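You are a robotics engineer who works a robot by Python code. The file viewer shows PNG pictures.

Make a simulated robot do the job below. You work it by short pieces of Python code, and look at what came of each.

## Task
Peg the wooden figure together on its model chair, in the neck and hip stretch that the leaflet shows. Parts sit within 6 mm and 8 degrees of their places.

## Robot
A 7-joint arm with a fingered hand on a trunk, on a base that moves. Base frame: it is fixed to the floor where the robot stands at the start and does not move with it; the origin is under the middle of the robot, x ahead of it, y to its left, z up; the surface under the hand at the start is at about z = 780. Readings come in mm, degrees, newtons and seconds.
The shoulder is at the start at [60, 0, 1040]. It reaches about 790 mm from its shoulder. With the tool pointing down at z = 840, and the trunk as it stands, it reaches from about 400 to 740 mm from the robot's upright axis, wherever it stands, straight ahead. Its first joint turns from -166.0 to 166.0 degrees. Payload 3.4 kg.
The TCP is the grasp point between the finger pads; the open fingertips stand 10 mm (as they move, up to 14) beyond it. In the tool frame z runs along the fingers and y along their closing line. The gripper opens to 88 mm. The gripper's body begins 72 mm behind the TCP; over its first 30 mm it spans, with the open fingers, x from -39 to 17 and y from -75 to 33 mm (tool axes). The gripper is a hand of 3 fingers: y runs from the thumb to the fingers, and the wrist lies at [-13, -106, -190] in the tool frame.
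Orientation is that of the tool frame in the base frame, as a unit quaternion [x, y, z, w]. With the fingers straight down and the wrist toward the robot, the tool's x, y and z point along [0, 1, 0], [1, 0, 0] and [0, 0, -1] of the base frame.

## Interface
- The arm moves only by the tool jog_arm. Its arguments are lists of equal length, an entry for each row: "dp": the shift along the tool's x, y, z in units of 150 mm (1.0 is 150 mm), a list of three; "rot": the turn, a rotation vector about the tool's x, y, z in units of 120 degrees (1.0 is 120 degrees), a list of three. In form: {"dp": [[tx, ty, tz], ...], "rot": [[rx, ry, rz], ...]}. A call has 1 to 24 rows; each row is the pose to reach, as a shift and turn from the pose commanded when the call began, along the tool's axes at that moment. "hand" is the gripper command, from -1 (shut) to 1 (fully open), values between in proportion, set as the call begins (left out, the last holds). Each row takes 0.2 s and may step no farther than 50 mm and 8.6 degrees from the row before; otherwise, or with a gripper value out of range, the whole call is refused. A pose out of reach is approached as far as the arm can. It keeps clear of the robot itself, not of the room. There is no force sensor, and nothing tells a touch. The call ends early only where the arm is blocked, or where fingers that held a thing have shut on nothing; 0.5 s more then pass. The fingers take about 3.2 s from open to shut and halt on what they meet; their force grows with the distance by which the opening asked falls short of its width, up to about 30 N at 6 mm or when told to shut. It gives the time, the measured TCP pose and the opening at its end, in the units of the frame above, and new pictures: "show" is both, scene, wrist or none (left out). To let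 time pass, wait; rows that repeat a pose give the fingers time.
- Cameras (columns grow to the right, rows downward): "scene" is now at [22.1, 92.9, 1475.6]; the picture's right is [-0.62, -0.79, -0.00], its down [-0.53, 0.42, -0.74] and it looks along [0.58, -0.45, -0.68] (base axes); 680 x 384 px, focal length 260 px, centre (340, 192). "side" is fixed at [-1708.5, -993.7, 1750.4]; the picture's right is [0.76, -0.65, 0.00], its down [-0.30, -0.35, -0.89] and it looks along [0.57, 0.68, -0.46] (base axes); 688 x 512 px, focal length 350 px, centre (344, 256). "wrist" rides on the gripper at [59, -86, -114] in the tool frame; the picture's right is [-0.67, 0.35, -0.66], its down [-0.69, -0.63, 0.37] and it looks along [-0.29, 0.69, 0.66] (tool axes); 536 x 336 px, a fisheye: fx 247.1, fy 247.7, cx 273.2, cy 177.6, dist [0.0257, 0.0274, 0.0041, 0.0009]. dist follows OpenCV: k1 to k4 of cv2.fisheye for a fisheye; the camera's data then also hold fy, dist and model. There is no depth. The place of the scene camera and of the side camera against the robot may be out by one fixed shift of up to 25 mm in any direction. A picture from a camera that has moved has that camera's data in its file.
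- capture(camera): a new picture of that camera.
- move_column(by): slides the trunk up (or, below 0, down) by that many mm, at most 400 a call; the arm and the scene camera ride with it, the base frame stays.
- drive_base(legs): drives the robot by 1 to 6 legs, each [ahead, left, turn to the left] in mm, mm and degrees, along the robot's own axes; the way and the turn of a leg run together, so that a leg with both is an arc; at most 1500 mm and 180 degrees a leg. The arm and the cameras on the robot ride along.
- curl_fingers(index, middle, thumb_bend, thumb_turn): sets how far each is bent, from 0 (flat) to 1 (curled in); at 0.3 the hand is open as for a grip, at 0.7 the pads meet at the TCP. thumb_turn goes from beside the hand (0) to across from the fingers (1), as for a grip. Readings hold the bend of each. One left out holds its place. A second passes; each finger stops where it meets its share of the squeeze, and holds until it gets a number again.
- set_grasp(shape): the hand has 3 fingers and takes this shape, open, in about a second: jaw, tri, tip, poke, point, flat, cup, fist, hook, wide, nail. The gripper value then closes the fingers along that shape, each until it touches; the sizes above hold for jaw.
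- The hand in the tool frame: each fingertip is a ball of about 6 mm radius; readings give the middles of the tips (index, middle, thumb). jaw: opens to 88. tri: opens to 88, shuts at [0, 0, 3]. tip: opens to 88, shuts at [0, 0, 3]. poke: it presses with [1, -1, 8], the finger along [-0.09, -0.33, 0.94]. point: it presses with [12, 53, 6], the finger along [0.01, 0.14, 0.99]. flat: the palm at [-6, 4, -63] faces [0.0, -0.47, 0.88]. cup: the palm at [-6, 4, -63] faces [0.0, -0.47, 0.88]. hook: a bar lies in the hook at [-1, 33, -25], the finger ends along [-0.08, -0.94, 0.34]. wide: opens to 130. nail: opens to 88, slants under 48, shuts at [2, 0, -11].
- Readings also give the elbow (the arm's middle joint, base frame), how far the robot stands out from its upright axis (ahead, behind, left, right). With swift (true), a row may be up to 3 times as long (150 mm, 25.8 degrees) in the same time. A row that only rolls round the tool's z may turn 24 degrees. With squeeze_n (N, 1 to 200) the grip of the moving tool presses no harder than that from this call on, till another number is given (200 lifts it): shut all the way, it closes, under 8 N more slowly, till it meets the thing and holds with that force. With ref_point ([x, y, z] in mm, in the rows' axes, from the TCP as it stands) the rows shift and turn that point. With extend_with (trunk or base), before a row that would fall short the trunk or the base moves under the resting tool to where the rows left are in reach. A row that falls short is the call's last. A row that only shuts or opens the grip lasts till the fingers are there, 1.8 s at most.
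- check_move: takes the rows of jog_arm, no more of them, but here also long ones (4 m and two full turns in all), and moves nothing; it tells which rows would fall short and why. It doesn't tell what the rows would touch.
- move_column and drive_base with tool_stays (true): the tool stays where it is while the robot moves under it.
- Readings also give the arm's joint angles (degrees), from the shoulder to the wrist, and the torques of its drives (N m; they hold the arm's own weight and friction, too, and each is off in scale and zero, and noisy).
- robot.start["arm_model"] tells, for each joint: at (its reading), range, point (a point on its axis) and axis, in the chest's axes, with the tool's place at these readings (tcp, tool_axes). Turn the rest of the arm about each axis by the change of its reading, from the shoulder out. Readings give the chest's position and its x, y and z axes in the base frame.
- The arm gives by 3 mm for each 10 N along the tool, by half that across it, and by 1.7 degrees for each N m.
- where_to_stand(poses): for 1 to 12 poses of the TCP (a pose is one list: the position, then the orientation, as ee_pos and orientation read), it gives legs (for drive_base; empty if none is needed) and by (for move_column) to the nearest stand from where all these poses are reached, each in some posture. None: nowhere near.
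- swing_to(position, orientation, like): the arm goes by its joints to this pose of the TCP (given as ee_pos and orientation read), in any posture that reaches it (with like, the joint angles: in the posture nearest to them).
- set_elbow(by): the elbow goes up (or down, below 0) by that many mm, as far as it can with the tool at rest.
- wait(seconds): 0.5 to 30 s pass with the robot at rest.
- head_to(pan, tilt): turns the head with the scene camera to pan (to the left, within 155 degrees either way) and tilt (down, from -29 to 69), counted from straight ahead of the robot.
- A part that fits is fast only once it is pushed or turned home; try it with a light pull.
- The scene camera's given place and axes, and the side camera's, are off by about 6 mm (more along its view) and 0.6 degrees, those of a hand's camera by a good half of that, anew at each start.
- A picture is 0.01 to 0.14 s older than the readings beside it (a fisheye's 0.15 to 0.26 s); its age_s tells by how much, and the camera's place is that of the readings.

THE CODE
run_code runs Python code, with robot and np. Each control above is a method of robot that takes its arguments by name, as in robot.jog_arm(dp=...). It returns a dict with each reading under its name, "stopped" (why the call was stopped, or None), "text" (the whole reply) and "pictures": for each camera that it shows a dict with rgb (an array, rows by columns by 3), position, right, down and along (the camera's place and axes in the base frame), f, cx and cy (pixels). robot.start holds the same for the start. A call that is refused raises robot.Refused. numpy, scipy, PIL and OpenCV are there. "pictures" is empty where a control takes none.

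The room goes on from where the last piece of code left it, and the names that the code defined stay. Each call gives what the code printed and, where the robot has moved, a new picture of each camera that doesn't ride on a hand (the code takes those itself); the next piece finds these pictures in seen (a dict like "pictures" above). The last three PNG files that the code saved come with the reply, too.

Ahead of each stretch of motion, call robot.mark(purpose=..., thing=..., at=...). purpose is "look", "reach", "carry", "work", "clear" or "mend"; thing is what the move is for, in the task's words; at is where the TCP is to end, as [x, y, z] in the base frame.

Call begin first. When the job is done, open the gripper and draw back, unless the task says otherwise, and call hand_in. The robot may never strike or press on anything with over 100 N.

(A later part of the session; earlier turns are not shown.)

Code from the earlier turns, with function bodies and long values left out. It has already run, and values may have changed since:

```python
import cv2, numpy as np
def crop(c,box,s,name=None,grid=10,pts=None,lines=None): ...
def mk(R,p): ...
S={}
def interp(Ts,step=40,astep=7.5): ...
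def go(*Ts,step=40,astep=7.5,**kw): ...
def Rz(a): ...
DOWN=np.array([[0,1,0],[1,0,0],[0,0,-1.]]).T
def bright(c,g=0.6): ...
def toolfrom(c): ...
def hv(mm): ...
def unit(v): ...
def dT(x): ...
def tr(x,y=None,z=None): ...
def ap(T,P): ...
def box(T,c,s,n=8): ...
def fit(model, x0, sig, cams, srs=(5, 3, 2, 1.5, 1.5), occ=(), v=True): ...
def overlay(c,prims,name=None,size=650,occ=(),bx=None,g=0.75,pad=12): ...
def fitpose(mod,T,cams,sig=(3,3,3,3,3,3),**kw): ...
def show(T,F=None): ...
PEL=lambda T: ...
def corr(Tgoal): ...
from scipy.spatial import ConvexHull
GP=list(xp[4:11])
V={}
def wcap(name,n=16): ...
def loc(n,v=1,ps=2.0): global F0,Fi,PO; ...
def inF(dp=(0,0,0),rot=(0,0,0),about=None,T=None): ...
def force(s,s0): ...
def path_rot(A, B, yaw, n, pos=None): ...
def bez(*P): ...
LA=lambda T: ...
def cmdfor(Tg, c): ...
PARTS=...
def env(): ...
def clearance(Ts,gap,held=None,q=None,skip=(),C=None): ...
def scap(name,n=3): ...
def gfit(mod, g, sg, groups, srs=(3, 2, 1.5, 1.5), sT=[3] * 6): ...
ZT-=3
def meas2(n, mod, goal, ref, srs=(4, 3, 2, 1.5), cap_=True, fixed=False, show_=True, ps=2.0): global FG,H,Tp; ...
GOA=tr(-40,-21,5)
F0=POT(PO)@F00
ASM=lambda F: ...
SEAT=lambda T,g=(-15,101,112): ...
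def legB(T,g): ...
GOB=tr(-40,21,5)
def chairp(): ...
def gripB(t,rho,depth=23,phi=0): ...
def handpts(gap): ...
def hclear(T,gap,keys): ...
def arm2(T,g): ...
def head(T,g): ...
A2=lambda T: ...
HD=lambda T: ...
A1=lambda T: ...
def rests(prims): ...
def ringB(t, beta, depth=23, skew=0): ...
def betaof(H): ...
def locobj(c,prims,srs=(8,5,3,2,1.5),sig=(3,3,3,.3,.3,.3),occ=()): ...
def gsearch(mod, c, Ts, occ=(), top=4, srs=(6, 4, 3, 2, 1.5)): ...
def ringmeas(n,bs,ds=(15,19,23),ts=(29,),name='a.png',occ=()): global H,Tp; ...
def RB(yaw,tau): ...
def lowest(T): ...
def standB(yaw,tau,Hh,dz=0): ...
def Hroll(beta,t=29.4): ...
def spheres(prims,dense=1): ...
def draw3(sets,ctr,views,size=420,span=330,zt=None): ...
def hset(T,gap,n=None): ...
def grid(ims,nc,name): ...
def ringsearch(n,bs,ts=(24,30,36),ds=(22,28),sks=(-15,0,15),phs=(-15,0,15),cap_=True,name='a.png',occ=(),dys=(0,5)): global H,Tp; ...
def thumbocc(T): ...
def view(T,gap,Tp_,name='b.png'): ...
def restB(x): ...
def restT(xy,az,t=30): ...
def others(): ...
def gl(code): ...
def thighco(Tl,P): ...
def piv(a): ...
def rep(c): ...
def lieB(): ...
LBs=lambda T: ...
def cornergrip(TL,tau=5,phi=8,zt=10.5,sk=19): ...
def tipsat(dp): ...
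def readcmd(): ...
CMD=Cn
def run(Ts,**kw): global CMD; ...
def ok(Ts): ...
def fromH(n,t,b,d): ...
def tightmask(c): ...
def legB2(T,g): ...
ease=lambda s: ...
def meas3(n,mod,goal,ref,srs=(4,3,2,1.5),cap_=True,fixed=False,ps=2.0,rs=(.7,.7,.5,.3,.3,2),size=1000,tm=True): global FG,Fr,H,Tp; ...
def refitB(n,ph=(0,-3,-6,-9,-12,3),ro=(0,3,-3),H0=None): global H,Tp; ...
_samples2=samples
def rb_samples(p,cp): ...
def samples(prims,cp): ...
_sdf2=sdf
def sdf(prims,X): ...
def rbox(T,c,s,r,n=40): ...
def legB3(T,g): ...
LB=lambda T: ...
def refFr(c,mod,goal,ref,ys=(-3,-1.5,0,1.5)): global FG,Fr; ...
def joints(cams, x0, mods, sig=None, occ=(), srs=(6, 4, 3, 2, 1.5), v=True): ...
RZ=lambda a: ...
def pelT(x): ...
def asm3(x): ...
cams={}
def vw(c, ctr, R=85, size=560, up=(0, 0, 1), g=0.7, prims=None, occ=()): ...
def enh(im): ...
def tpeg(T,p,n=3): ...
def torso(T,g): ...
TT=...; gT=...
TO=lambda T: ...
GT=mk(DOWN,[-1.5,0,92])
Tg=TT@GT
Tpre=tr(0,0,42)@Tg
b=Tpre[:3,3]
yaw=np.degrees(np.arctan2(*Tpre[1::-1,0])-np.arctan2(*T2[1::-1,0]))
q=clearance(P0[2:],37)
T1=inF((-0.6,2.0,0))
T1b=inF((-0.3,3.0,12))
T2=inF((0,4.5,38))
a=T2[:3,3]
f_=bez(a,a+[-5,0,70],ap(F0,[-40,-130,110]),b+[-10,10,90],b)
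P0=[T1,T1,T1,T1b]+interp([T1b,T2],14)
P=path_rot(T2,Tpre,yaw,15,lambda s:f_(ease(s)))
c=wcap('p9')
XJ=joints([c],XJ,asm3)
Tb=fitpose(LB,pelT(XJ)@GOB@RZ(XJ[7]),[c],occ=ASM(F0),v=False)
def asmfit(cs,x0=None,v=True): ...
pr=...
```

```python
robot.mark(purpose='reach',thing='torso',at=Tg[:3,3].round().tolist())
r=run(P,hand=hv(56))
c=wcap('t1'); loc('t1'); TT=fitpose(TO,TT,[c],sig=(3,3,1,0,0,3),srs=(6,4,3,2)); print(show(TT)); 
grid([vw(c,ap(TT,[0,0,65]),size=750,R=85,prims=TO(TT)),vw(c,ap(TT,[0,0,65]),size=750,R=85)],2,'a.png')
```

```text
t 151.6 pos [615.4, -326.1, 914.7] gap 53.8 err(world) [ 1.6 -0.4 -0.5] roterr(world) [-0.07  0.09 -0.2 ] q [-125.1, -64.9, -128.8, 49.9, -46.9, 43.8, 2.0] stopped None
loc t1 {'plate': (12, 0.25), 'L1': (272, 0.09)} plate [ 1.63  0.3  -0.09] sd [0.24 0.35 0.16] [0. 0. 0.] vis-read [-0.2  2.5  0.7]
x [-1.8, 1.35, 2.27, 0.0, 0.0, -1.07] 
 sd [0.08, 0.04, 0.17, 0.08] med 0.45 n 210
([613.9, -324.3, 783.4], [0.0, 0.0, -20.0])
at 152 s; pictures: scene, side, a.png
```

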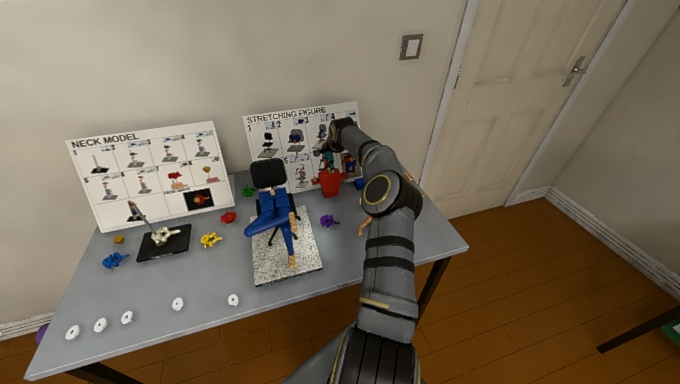

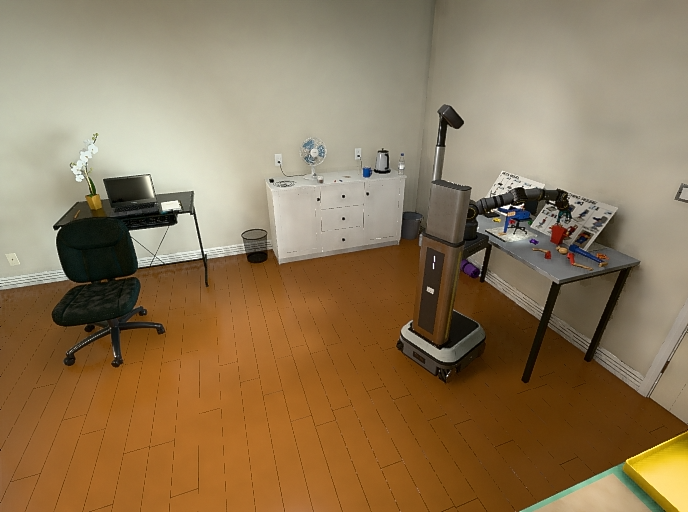

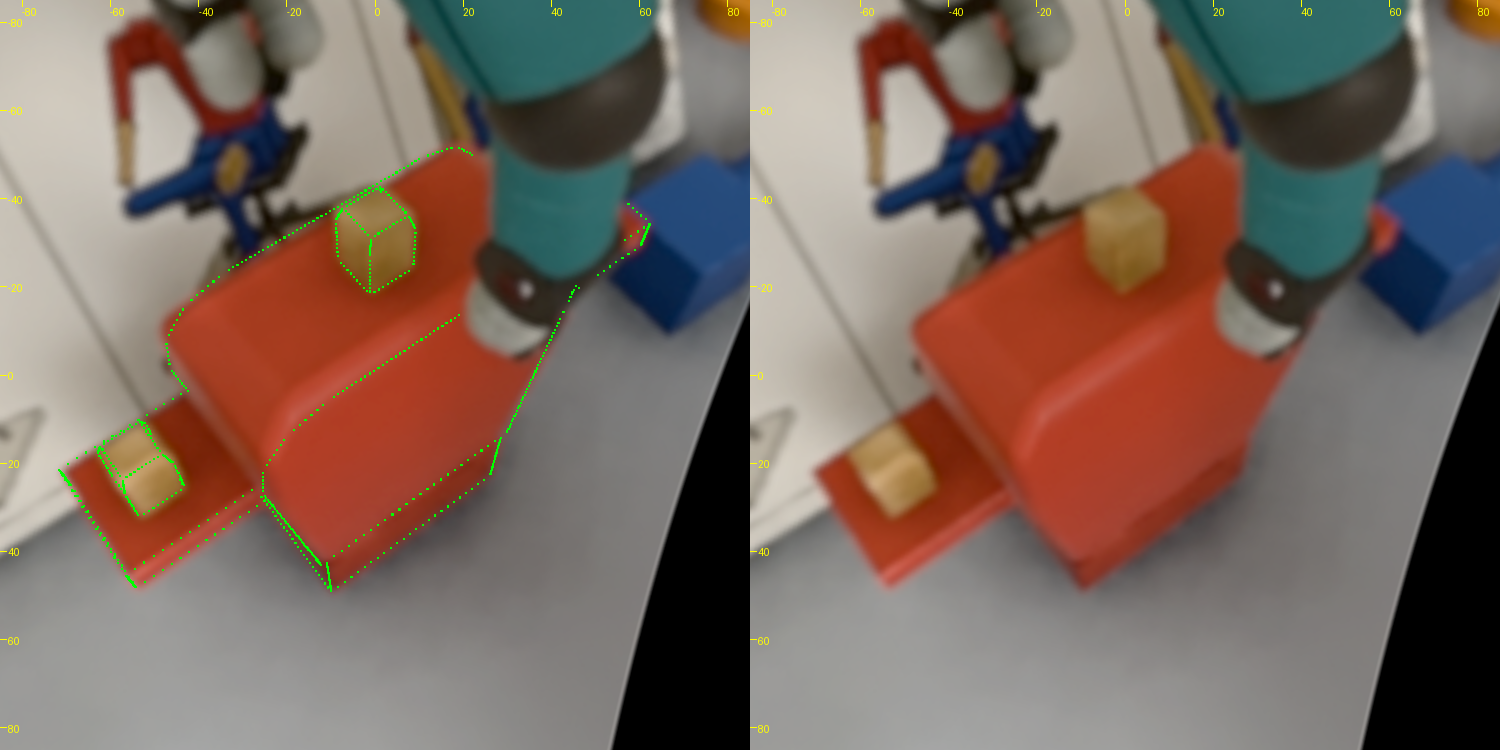

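```python
def hull_samples(Cw,r,n,cp,ref):
    C=Cw-cp; w=unit(C.mean(0)); a=unit(np.cross(w,ref)); b=np.cross(w,a)
    th=np.linspace(0,2*np.pi,720,endpoint=False)+0.8; e=np.cos(th)[:,None]*a+np.sin(th)[:,None]*b; x=C@e.T; z=(C@w)[:,None]
    an=np.arctan2(x,z)+np.arcsin(r/np.hypot(x,z)); k=an.argmax(0); an=an.max(0); N=np.cos(an)[:,None]*e-np.sin(an)[:,None]*w; Q=C[k]+r*N
    Q=np.vstack([Q,Q[:1]]); N=np.vstack([N,N[:1]]); u=Q/np.linalg.norm(Q,axis=1)[:,None]; s=np.r_[0,np.cumsum(np.linalg.norm(np.diff(u,axis=0),axis=1))]; t=np.linspace(0,s[-1],n,endpoint=False)
    Pq=np.stack([np.interp(t,s,Q[:,i]) for i in range(3)],1); Nq=np.stack([np.interp(t,s,N[:,i]) for i in range(3)],1); D=np.cross(Nq,Pq); return Pq+cp,D/np.linalg.norm(D,axis=1)[:,None]
def samples(prims,cp):
    Ps=[];Ds=[]
    for p in prims:
        if p[-1]==0: continue
        Pq,D=rb_samples(p,np.array(cp,float)) if p[0]=='rbox' else hull_samples(p[1],p[2],p[-1],np.array(cp,float),p[3]) if p[0]=='hull' else _samples2([p],cp); Ps.append(Pq); Ds.append(D)
    return np.vstack(Ps),np.vstack(Ds)
def sdf(prims,X):
    o=[p for p in prims if p[0] not in('rbox','hull')]; d=_sdf2(o,X) if o else np.full(np.shape(X)[:-1],1e9)
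    for p in prims:
        if p[0]=='rbox':
            q=np.abs((X-p[1][:3,3])@p[1][:3,:3])-(p[2]-p[3]); d=np.minimum(d,np.linalg.norm(np.maximum(q,0),axis=-1)+np.minimum(q.max(-1),0)-p[3])
        if p[0]=='hull':
            N=np.vstack([np.unique(np.round(ConvexHull(p[1]).equations[:,:3],5),axis=0),FIB]); d=np.minimum(d,(X@N.T-(p[1]@N.T).max(0)).max(-1)-p[2])
    return d
i_=np.arange(80)+.5; FIB=np.c_[np.sqrt(1-(1-i_/40)**2)*np.cos(2.39996*i_),np.sqrt(1-(1-i_/40)**2)*np.sin(2.39996*i_),1-i_/40]
def torso(T,g):
    bx,by,bz,a0,b0,a1,b1,z1,a2,b2,z2,a3,b3,h,sx,sy,sz,st,nx,ny,px,py1,py2,so=g; r=2.5
    C=np.array([[i*(a-r),j*(b-r),z] for a,b,z in[(a0,b0,bz+1),(a1,b1,z1),(a2,b2,z2),(a3,b3,h-r)] for i in(-1,1) for j in(-1,1)])
    return [box(T,[0,0,bz/2],[bx,by,bz],10),('hull',ap(T,C),r,T[:3,1],110)]+[box(T,[so,s*(sy+30)/2,sz-st/2],[sx,sy-30,st],7) for s in(1,-1)]+[tpeg(T,[nx,ny,h]),tpeg(T,[px,py1,sz]),tpeg(T,[px,-py2,sz])]
gT=np.array([35,56,26,17,28,20,37,75,16,39,100,14,31,108,26,67,83,7,0,0,0,54.7,54.7,0.])
TT=mk(Rz(-19.5),[615,-325,ZT]); tightmask(V['t1'])
tv=[V['t1'],V['t1'],cams['Ww1'],cams['Ww1']]+[cams[n] for n in ['Ww2','Ww3','a1','g7','rb9','rb4']]
for srs in((4,3,3),(3,2,1.5,1.5)):
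    gT,(TT,)=gfit(torso,gT,[2]*18+[.5]*3+[1,1,.5],[[TT,tv]],srs=srs,sT=[3,3,.3,0,0,3])
grid([vw(c,ap(TT,[0,0,60]),size=520,prims=torso(TT,gT)) for c in [tv[0],tv[2],tv[4],tv[7],tv[8],tv[5]]],3,'a.png')
```

```text
[36.1, 57.0, 26.8, 18.6, 29.6, 19.2, 39.1, 76.2, 17.9, 38.4, 100.9, 16.4, 27.6, 107.2, 26.5, 67.9, 82.0, 8.5, 0.7, -0.5, 1.1, 55.4, 55.6, 0.0]
([614.7, -325.5, 781.5], [0.0, 0.0, -19.2])
[35.7, 57.0, 27.0, 18.6, 29.5, 19.2, 39.1, 75.3, 17.5, 38.3, 101.5, 16.2, 24.8, 107.4, 26.4, 68.0, 81.6, 8.1, 0.5, -0.7, 0.9, 55.4, 55.9, 0.1]
([614.9, -325.5, 781.2], [0.0, 0.0, -19.3])
at 152 s; pictures: a.png
```

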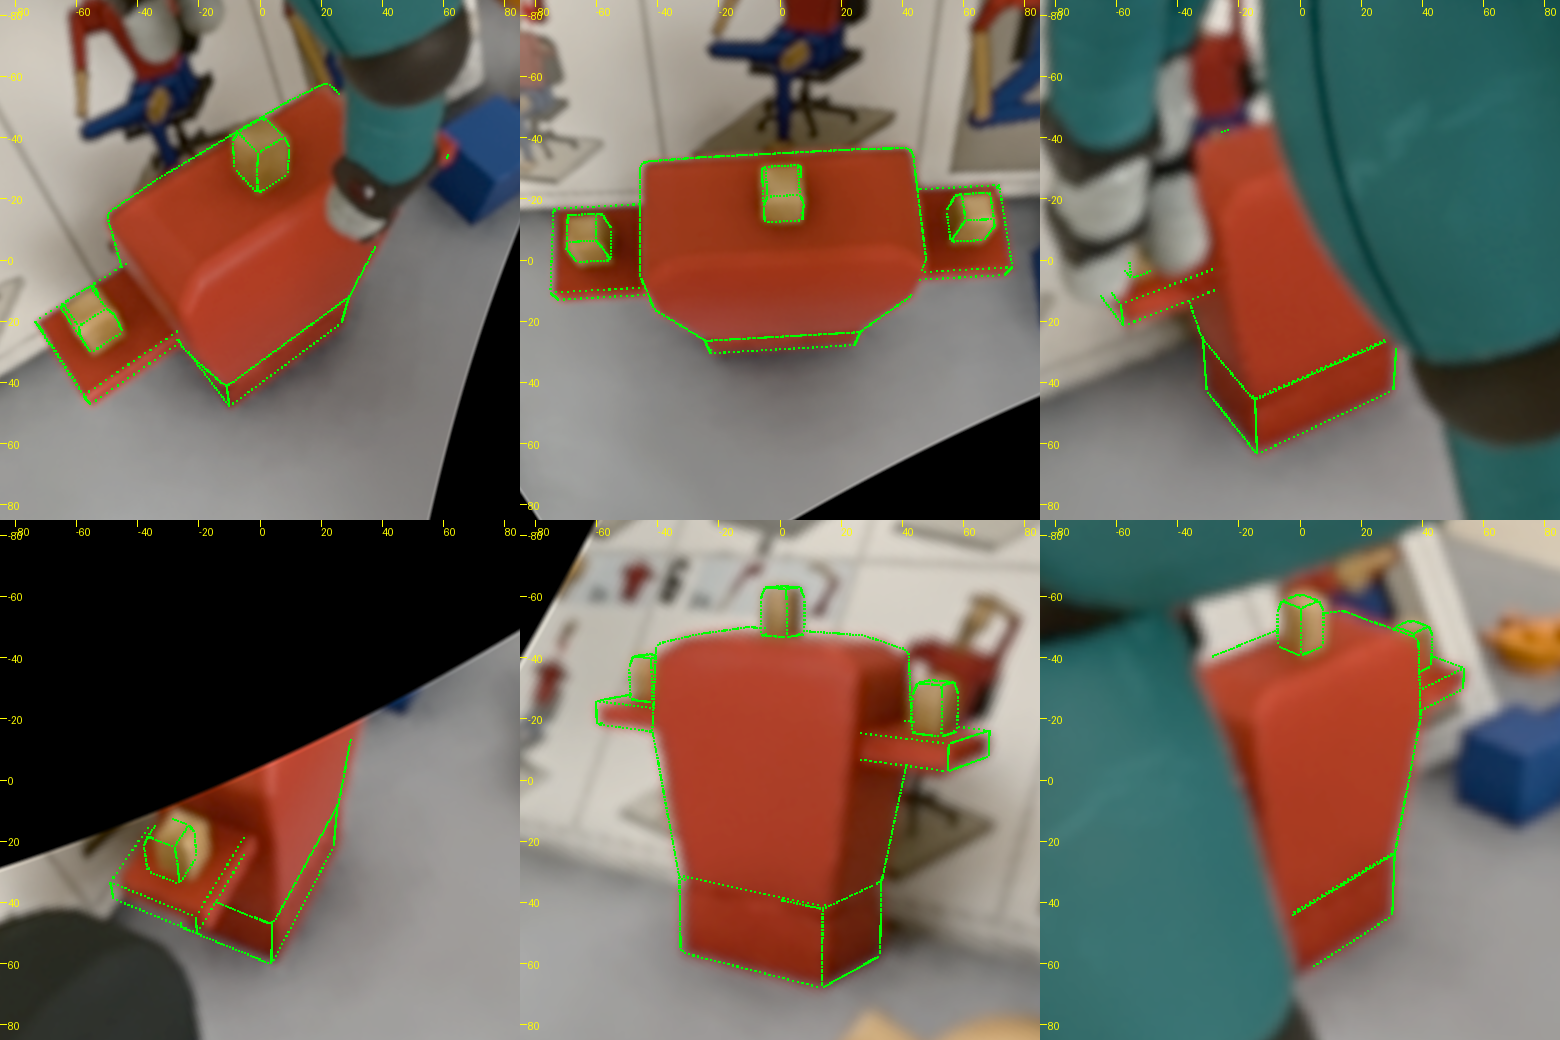

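```python
c=V['t1']; TT=fitpose(TO,TT,[c],sig=(2,2,.3,0,0,2),srs=(3,2,1.5)); print(show(TT))
GT=mk(DOWN,[0,0,87]); Tg=TT@GT; Tc=cmdfor(Tg,c); print(show(Tc,CMD),hclear(Tg,54,['leaf','torso']))
Ts=interp([CMD,tr(0,0,28)@Tc,Tc],14); ok(Ts); r=run(Ts)
c=wcap('t2'); tightmask(c); loc('t2'); T2_=fitpose(TO,TT,[c],sig=(3,3,.5,0,0,3),srs=(4,3,2,1.5)); print(show(T2_),show(toolfrom(c),T2_)); overlay(c,TO(T2_),'a.png',1000)
```

```text
x [-0.69, 0.19, 0.5, 0.0, 0.0, -0.63] 
 sd [0.08, 0.04, 0.15, 0.08] med 0.28 n 197
([614.3, -325.1, 781.7], [0.0, 0.0, -20.0])
([-1.7, -0.4, 46.7], [-0.5, -0.0, 0.9]) leaf:38(4) torso:6(2)
every row is in reach
t 152.9 pos [614.6, -327.2, 867.4] gap 53.8 err(world) [ 1.8 -0.  -1.1] roterr(world) [-0.16  0.23  0.45] q [-124.8, -68.2, -131.3, 52.9, -49.3, 37.4, 4.5] stopped None
loc t2 {'L1': (182, 0.06)} plate [ 1.63  0.3  -0.09] sd [0.25 0.57 0.3 ] [0. 0. 0.] vis-read [1.2 0.5 0.8]
x [1.28, -0.55, -1.12, 0.0, 0.0, 1.29] 
 sd [0.09, 0.04, 0.14, 0.1] med 0.4 n 152
([615.3, -326.1, 780.6], [0.0, 0.0, -18.7]) ([0.6, -0.5, 87.6], [179.5, 0.0, 89.2])
at 153 s; pictures: scene, side, a.png
```

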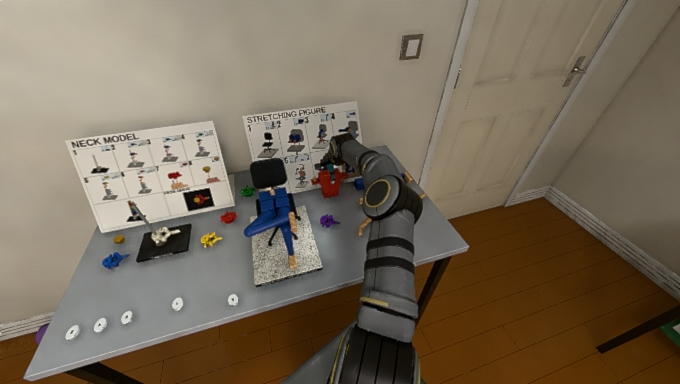

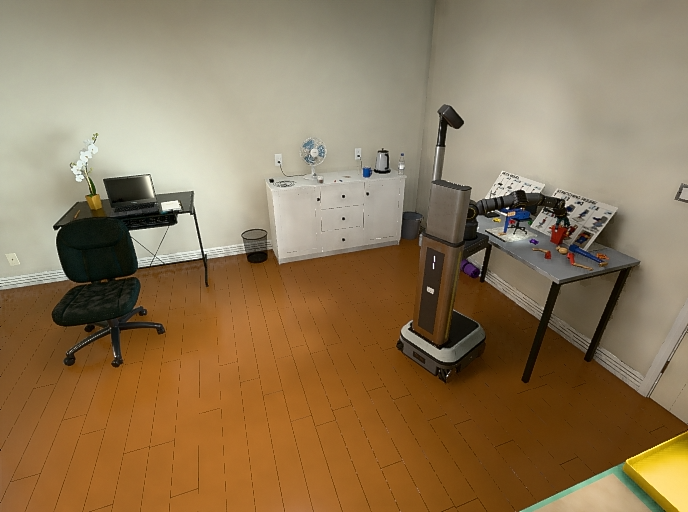

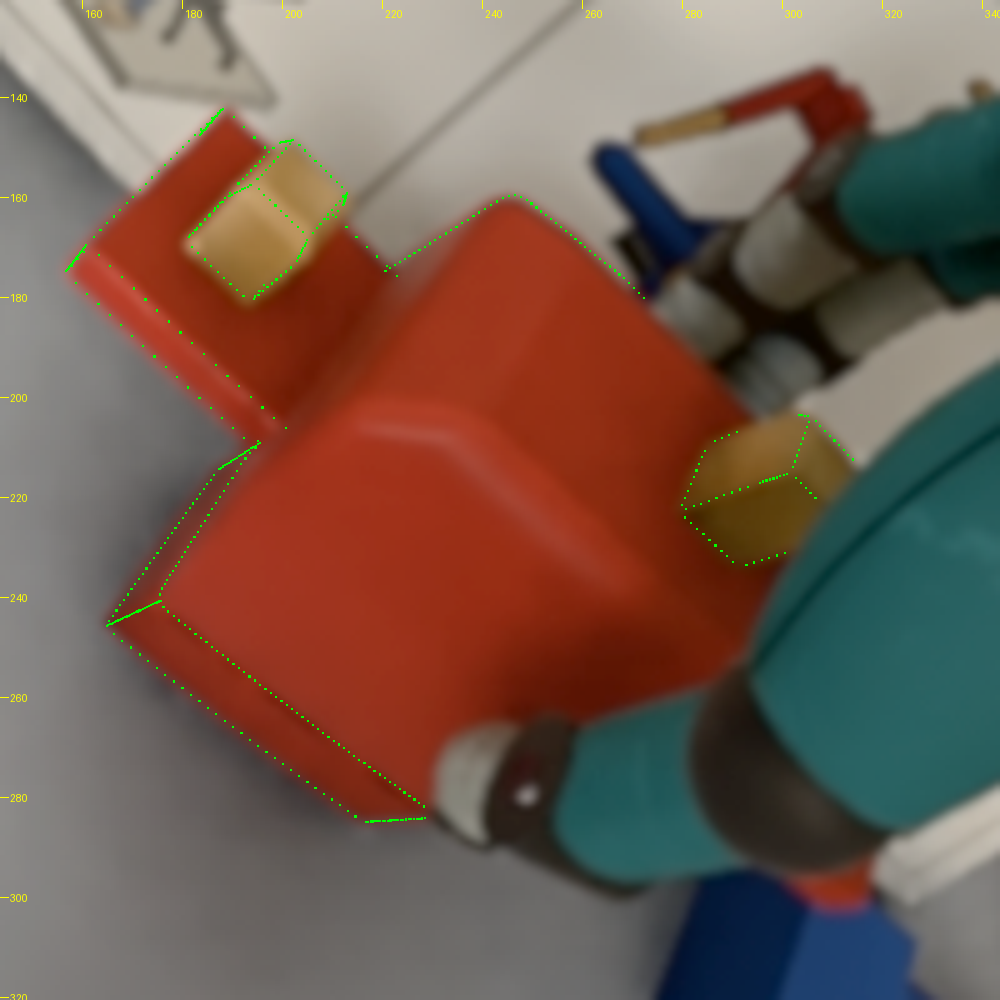

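```python
r=run([CMD],hand=-1,squeeze_n=20); print(S['fingertips'])
c=wcap('t3'); tightmask(c); loc('t3')
def torsoS(T,g): g=np.array(g); g[22]=g[21]; return torso(T,g)
g_=gT.copy(); g_[[18,19,20,23]]=0; g_[21:23]=55
tv=[V['t1'],V['t2'],cams['Ww1']]
for srs in((4,3,3),(3,2,1.5,1.5)):
    g_,(TT,)=gfit(torsoS,g_,[1.5]*18+[0]*3+[1,0,0],[[TT,tv]],srs=srs,sT=[3,3,.2,0,0,3])
g_[22]=g_[21]; gT=g_
for n in('t1','t2','t3'):
    T=fitpose(TO,TT,[V[n]],srs=(4,3,2,1.5),v=False); print(n,show(T,TT))
grid([overlay(c,TO(TT),size=650) for c in tv]+[overlay(V['t3'],TO(T),size=650)],2,'a.png')
```

```text
t 154.5 pos [614.3, -327.3, 867.4] gap 34.2 err(world) [ 1.5 -0.1 -1.1] roterr(world) [-0.16  0.23  0.45] q [-124.8, -68.1, -131.3, 53.0, -49.4, 37.4, 4.5] stopped None
[[5.3, 22.9, 3.3], [-10.2, 22.8, 2.7], [-0.2, -26.0, 1.4]]
loc t3 {'L1': (174, 0.06)} plate [ 1.63  0.3  -0.09] sd [0.25 0.58 0.31] [0. 0. 0.] vis-read [ 1.   0.3 -0.8]
[35.3, 58.4, 28.7, 19.2, 29.3, 19.5, 39.2, 76.1, 17.9, 38.6, 100.1, 16.0, 21.7, 107.6, 26.5, 67.9, 81.6, 9.2, 0.0, 0.0, 0.0, 55.3, 55.0, 0.0]
([615.0, -325.8, 781.4], [0.0, 0.0, -19.2])
[35.6, 58.3, 29.1, 19.1, 29.6, 19.4, 39.3, 75.8, 17.9, 38.6, 100.4, 16.0, 20.7, 107.6, 26.4, 67.8, 81.5, 9.1, 0.0, 0.0, 0.0, 55.3, 55.0, 0.0]
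([615.0, -325.8, 781.3], [0.0, 0.0, -19.2])
t1 ([-1.6, 1.6, 1.0], [0.8, 0.4, -0.1])
t2 ([0.1, 0.2, 0.0], [0.2, -0.1, 0.1])
t3 ([0.3, 0.1, 0.2], [0.2, 0.2, -0.4])
at 154 s; pictures: scene, side, a.png
```

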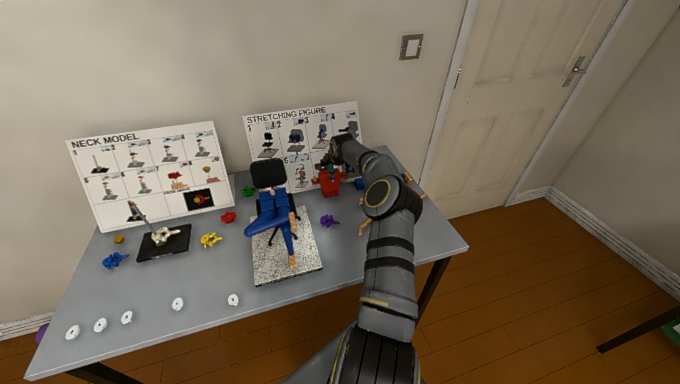

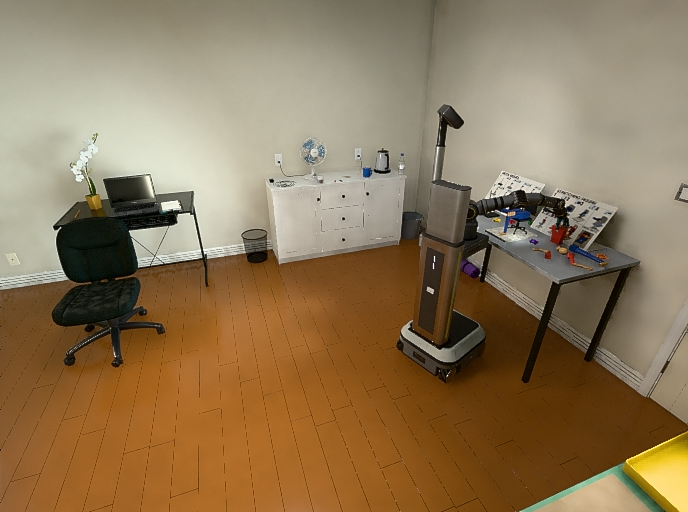

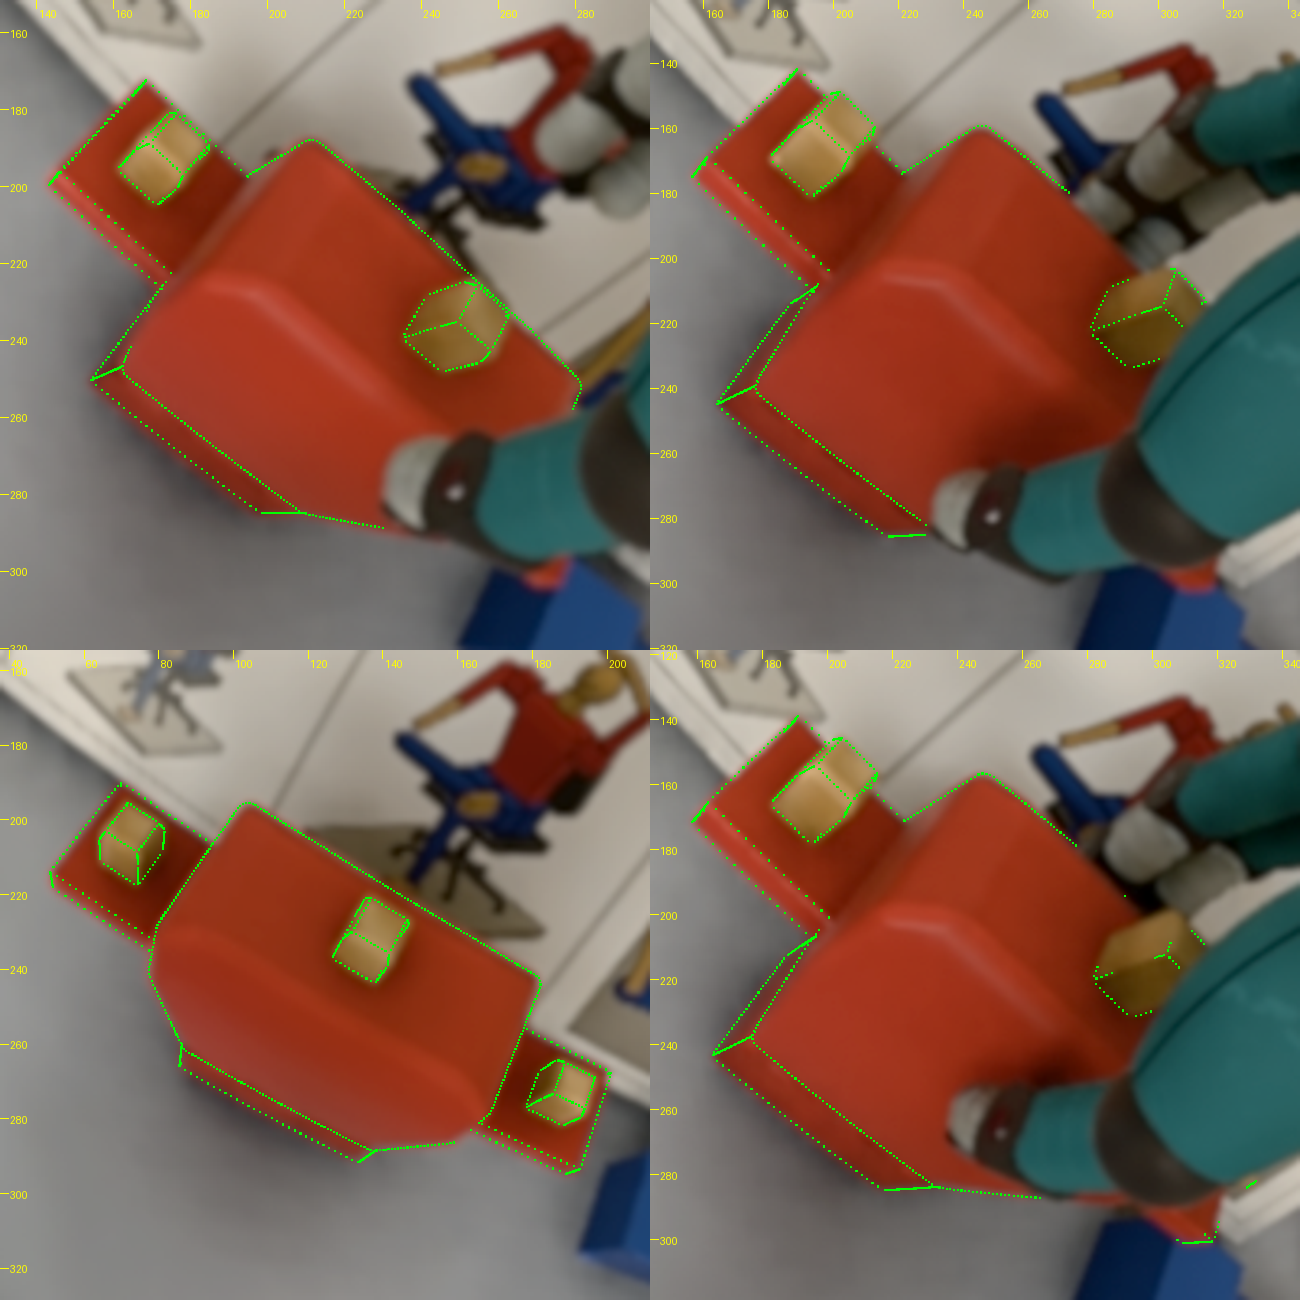

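```python
Tp=T; H=np.linalg.inv(toolfrom(V['t3']))@Tp; print(show(np.linalg.inv(H)),GP)
GOT=tr(0,0,GP[2]); RA=dT([0,0,0,0,0,-2.2]); RBb=dT([0,0,0.9,-1.5,-2.8,1.3])
ASM=lambda F:PEL(F)+LA(F@GOA@RA)+LB(F@GOB@RBb)
Fr=F0@tr(0.7,-0.4,-0.7)@RZ(-0.8); PARTS['legB']=lambda:LB(Fr@GOB@RBb); PARTS['legA']=lambda:LA(Fr@GOA@RA); del PARTS['torso']
Tpre=Fr@GOT@tr(0,0,30)@np.linalg.inv(H); a=CMD[:3,3]; b=Tpre[:3,3]; f_=bez(a,a+[-10,0,190],b+[-35,-70,70],b)
P=path_rot(CMD,Tpre,0,17,lambda s:f_(ease(s))); clearance(P[::2],35,lambda T:TO(T@H)); ok(P)
```

```text
([0.1, -0.9, 85.1], [179.3, 0.2, 90.0]) [np.float64(39.2211157982485), np.float64(79.29593161619432), np.float64(39.121928011789784), np.float64(39.88891709555086), np.float64(5.0), np.float64(40.0741463645986), np.float64(21.029601018489725)]
0 [ 612 -327  888] [-124  -65 -131   55  -49   38    5]  hand6-leaf 54 | arm13-chair 125 | part4-table 20
1 [ 607 -320  936] [-123  -60 -129   56  -47   43    6]  hand19-chair 74 | arm13-chair 140 | part25-leaf 61
2 [ 598 -300  989] [-121  -53 -126   60  -45   47    8]  hand19-chair 91 | arm13-chair 164 | part110-chair 70
3 [ 586 -268 1035] [-119  -44 -124   66  -43   50   12]  hand2-chair 101 | arm13-chair 189 | part110-chair 41
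4 [ 574 -225 1068] [-117  -36 -121   72  -41   51   17]  hand0-chair 72 | arm13-chair 211 | part79-chair 26
5 [ 566 -181 1083] [-117  -30 -119   78  -39   51   22]  hand0-chair 53 | arm13-chair 226 | part59-chair 9
6 [ 565 -141 1083] [-119  -26 -119   83  -39   50   28]  hand0-chair 48 | arm13-chair 230 | part62-chair 22
7 [ 569 -111 1072] [-123  -24 -120   86  -41   49   34]  hand0-chair 41 | arm13-chair 224 | part12-pelvis 28
8 [ 575  -93 1059] [-127  -25 -122   87  -45   48   39]  hand0-chair 30 | arm13-chair 213 | part22-pelvis 18
every row is in reach
at 154 s; pictures: scene, side
```

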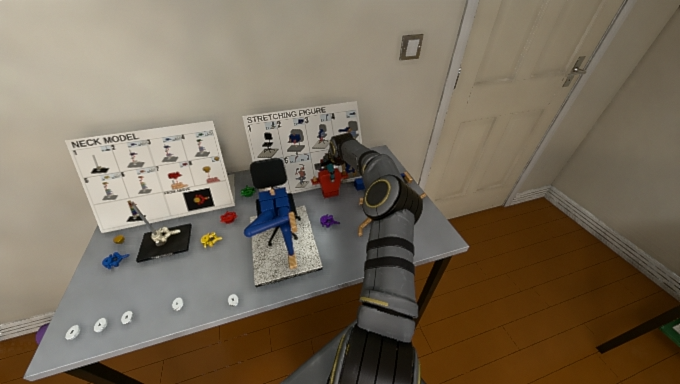

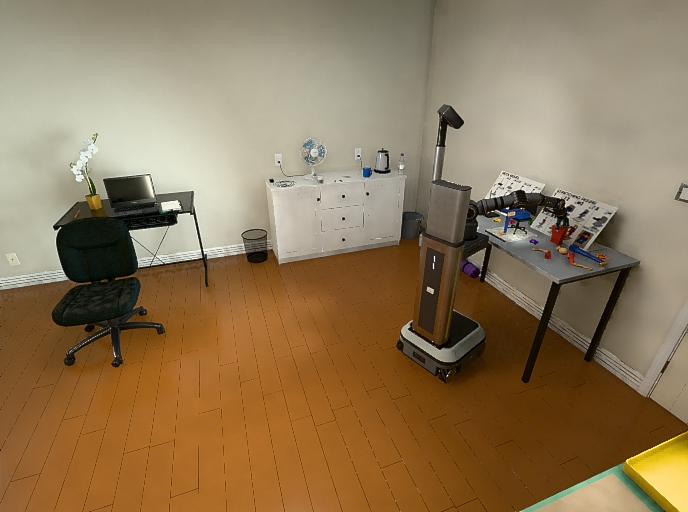

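```python
f_=bez(a,a+[-25,5,190],b+[-60,-65,70],b)
P=path_rot(CMD,Tpre,0,17,lambda s:f_(ease(s))); clearance(P[6:14:2],35,lambda T:TO(T@H)); ok(P)
robot.mark(purpose='carry',thing='torso',at=(Fr@GOT@np.linalg.inv(H))[:3,3].round().tolist())
r=run(P); SF=dict(S)
c=meas3('t4',TO,GOT,ASM,srs=(8,5,3,2,1.5))
```

```text
0 [ 572 -264 1035] [-115  -41 -123   71  -42   48   13]  hand0-chair 101 | arm13-chair 195 | part77-chair 42
1 [ 559 -222 1068] [-113  -33 -119   78  -39   49   17]  hand0-chair 73 | arm13-chair 219 | part79-chair 28
2 [ 552 -177 1083] [-112  -26 -117   83  -37   49   22]  hand0-chair 57 | arm13-chair 233 | part59-chair 23
3 [ 554 -139 1083] [-115  -23 -117   86  -37   49   28]  hand0-chair 52 | arm13-chair 236 | part62-chair 33
every row is in reach
t 158.3 pos [575.4, -93.6, 1058.3] gap 32.6 err(world) [ 0.4 -0.3 -0.3] roterr(world) [-0.12 -0.   -0.09] q [-124.2, -27.1, -117.5, 86.4, -48.1, 50.1, 40.3] stopped None
loc t4 {'plate': (80, 0.09), 'L1': (135, 0.07), 'L2': (144, 0.06)} plate [ 1.87 -0.23  0.01] sd [0.6  0.81 0.42] [0.39 0.33 0.13] vis-read [-2.1 -1.6  2.9]
ref ([1.0, -0.0, 0.5], [0.8, -0.6, -0.3]) 
PART in goal ([0.1, -2.5, 30.8], [-1.6, 0.2, -0.1]) tool in part ([-0.3, -1.1, 85.8], [179.5, -0.5, 89.3]) 
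vis-cmd [-0.9 -2.4  2.6] F [0. 0. 0.] [[5.3, 22.9, 3.3], [-10.2, 22.8, 2.7], [-0.2, -26.0, 1.4]]
at 158 s; pictures: scene, side, a.png
```

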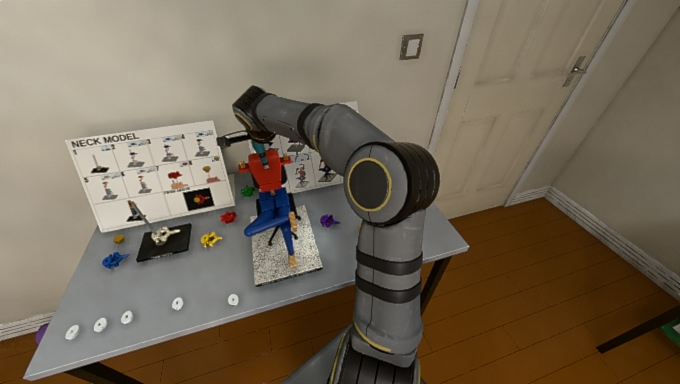

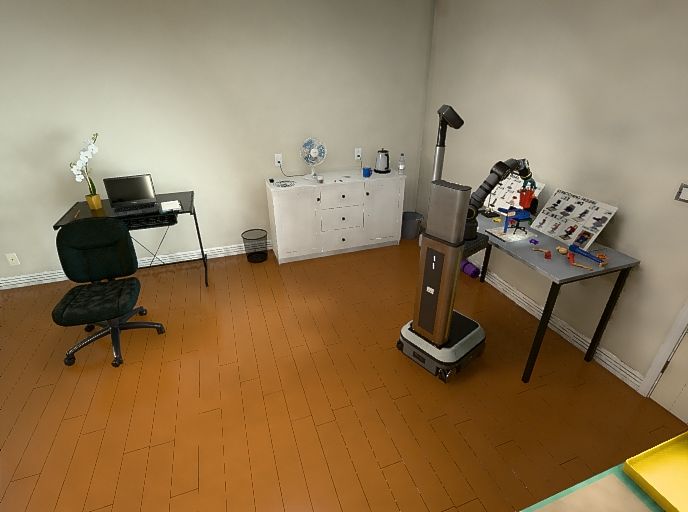

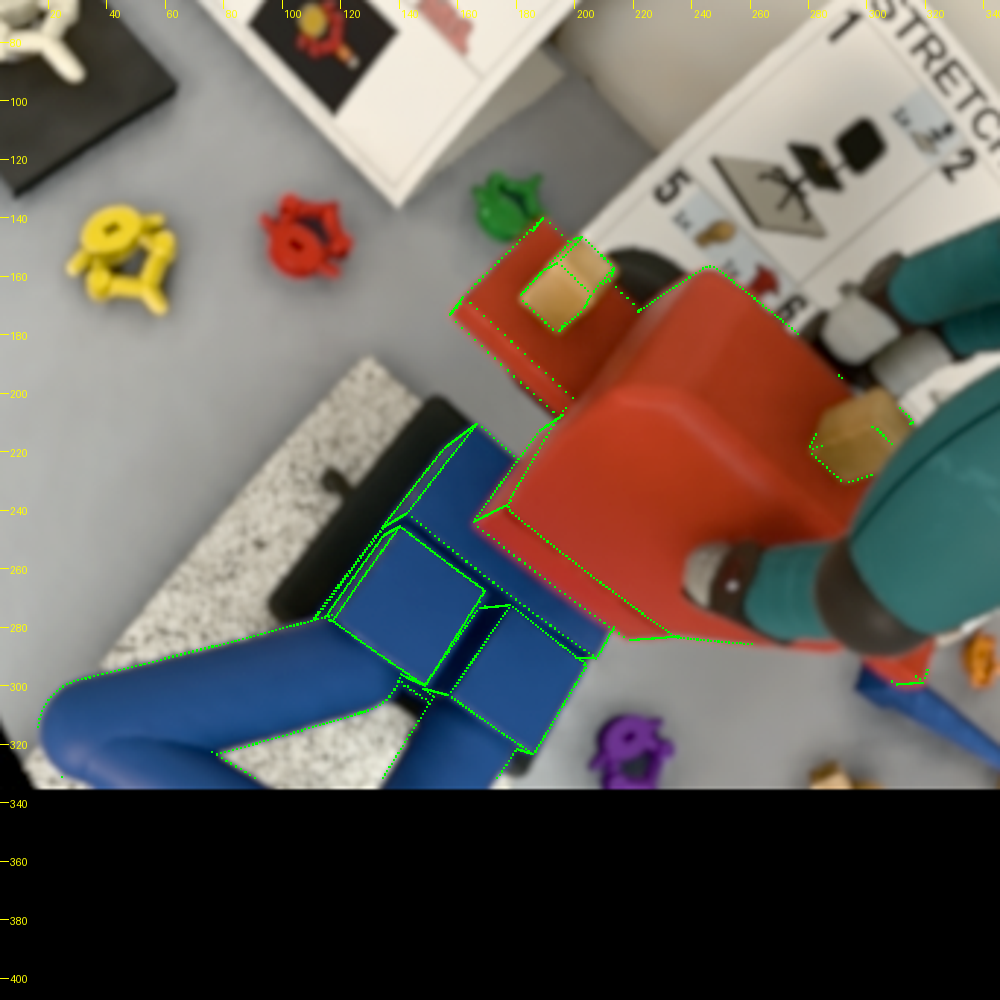

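```python
Fn=F0@tr(0.7,-0.3,-0.5)@RZ(-0.6); print('by plate',show(Tp,Fn@GOT))
c=V['t4']; F2=fitpose(lambda F:PEL(F)+LA(F@GOA@RA)[:1]+LB(F@GOB@RBb)[:1],Fn,[c],sig=(1,1,.3,.01,.01,1),occ=TO(Tp)+ASM(Fn),srs=(3,2,1.5)); print('blocks only',show(F2,F0),show(Tp,F2@GOT))
def scenecheck(n,mod,ref,goal):
    s=scap(n,10); Fs=fitpose(ref,Fr,[s],sig=(4,4,.01,.01,.01,.01),occ=mod(Tp),srs=(2,1.5,1,1),v=False); Tq=fitpose(mod,Tp,[s],sig=(4,4,.01,.01,.01,.01),occ=ref(Fr),srs=(2,1.5,1,1),v=False)
    print('scene: ref shift',show(Fs,Fr)[0],'part shift',show(Tq,Tp)[0],'part in goal',show(Tq,Fs@goal)[0]); overlay(s,mod(Tq)+ref(Fs),'b.png',900); return s
Fr=F2; FG=Fr@GOT; s_=scenecheck('t4',TO,ASM,GOT)
```

```text
by plate ([-0.2, -3.1, 31.7], [-0.9, -0.3, 0.2])
x [-0.07, 0.21, 0.24, 0.0, -0.0, 1.17] 
 sd [0.07, 0.07, 0.22, 0.01, 0.01, 0.1] med 0.4 n 249
blocks only ([0.6, -0.1, -0.3], [0.0, -0.0, 0.6]) ([-0.2, -3.3, 31.5], [-0.9, -0.3, -0.9])
scene: ref shift [-1.0, -0.3, 0.0] part shift [-0.9, 2.2, -0.0] part in goal [-0.1, -0.9, 31.5]
at 158 s; pictures: b.png
```

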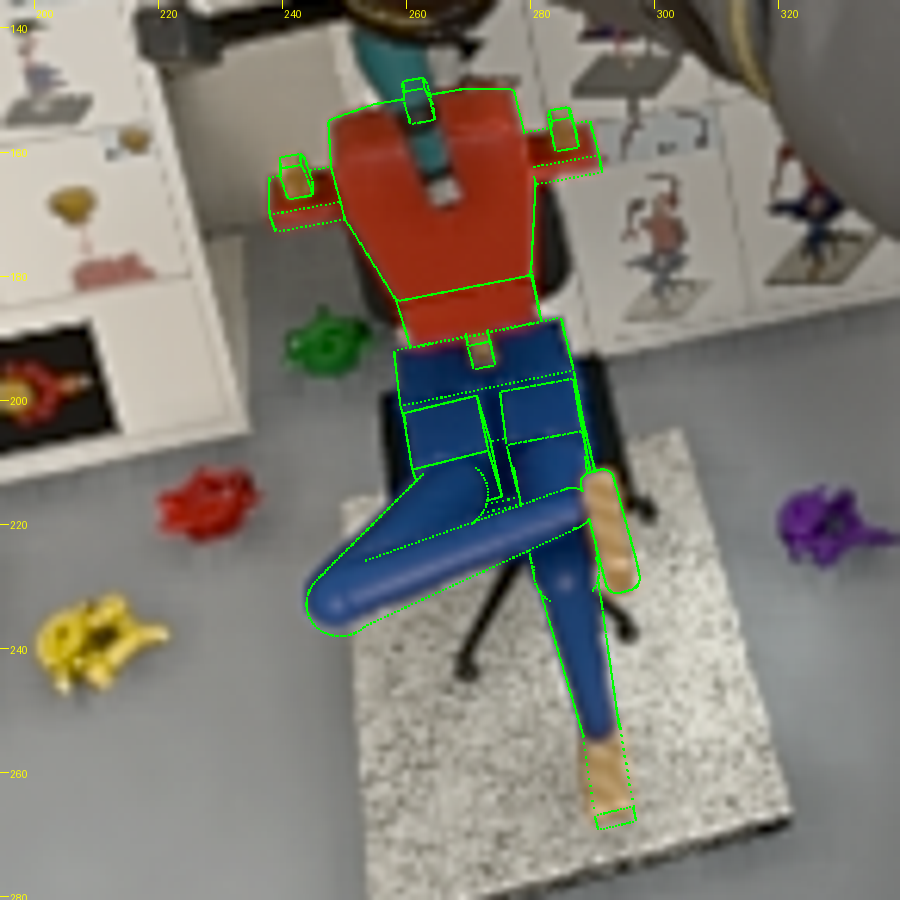

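```python
FG=F0@tr(0.65,-0.2,-0.4)@RZ(0)@GOT
r=go(corr(FG@tr(0,-1.0,18)),step=7); SF=dict(S)
def measT(n,srs=(4,3,2,1.5)):
    global Tp,H,Fr,FG
    c=wcap(n); tightmask(c); loc(n); Tp=fitpose(TO,toolfrom(c)@H,[c],srs=srs,sig=[1]*6,occ=ASM(Fr),v=False); H=np.linalg.inv(toolfrom(c))@Tp; Fn=F0@tr(0.7,-0.3,-0.5)@RZ(-0.3)
    Fr=fitpose(lambda F:PEL(F)+LA(F@GOA@RA)[:1]+LB(F@GOB@RBb)[:1],Fn,[c],sig=(1,1,.3,.01,.01,1),occ=TO(Tp)+ASM(Fn),srs=(3,2,1.5),v=False); FG=Fr@GOT; c['Tp']=Tp; c['Fr']=Fr
    print('ref',show(Fr,F0),'\nPART in goal',show(Tp,FG),'by plate',show(Tp,Fn@GOT)[0],'tool in part',show(np.linalg.inv(H)),'\nvis-cmd',np.round(F0[:3,:3].T@(toolfrom(c)[:3,3]-CMD[:3,3]),1),'F',force(S,SF),S['fingertips']); overlay(c,TO(Tp)+ASM(Fr),'a.png',1000,bx=(100,120,330,336)); return c
c=measT('t5'); s_=scenecheck('t5',TO,ASM,GOT)
Tq=fitpose(lambda T:TO(T)[:1],Tp,[s_],sig=(.5,4,.01,.01,.01,.01),occ=TO(Tp),srs=(2,1.5,1,1),v=False); Fq=fitpose(PEL,Fr,[s_],sig=(2,4,.01,.01,.01,.01),occ=TO(Tp)+ASM(Fr),srs=(2,1.5,1,1),v=False); print('base only',show(Tq,Fq@GOT)[0])
crop(bright(s_,0.7),(250,170,296,206),20,'c.png',grid=5)
```

```text
t 159.1 pos [575.2, -92.8, 1045.1] gap 32.6 err(world) [-0.8 -0.2  0.1] roterr(world) [-0.04  0.15 -0.19] q [-123.9, -28.0, -117.7, 87.8, -48.4, 48.3, 41.0] stopped None
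loc t5 {'plate': (88, 0.07), 'L1': (131, 0.06), 'L2': (142, 0.06)} plate [ 1.98 -0.4   0.06] sd [0.57 0.76 0.4 ] [0.37 0.33 0.12] vis-read [0.3 0.7 2.9]
ref ([0.6, -0.1, -0.1], [0.0, -0.0, 0.0]) 
PART in goal ([0.2, 1.8, 18.5], [-0.1, -0.0, 0.1]) by plate [0.1, 1.9, 18.9] tool in part ([-0.2, -1.0, 85.5], [179.5, -0.3, 89.3]) 
vis-cmd [-0.6  0.3  3. ] F [0. 0. 0.] [[5.3, 22.9, 3.3], [-10.2, 22.8, 2.7], [-0.2, -26.0, 1.4]]
scene: ref shift [0.6, -0.6, 0.0] part shift [-2.2, 0.4, -0.0] part in goal [-2.7, 2.7, 18.5]
base only [0.3, 4.0, 18.5]
at 159 s; pictures: scene, side, a.png, b.png, c.png
```

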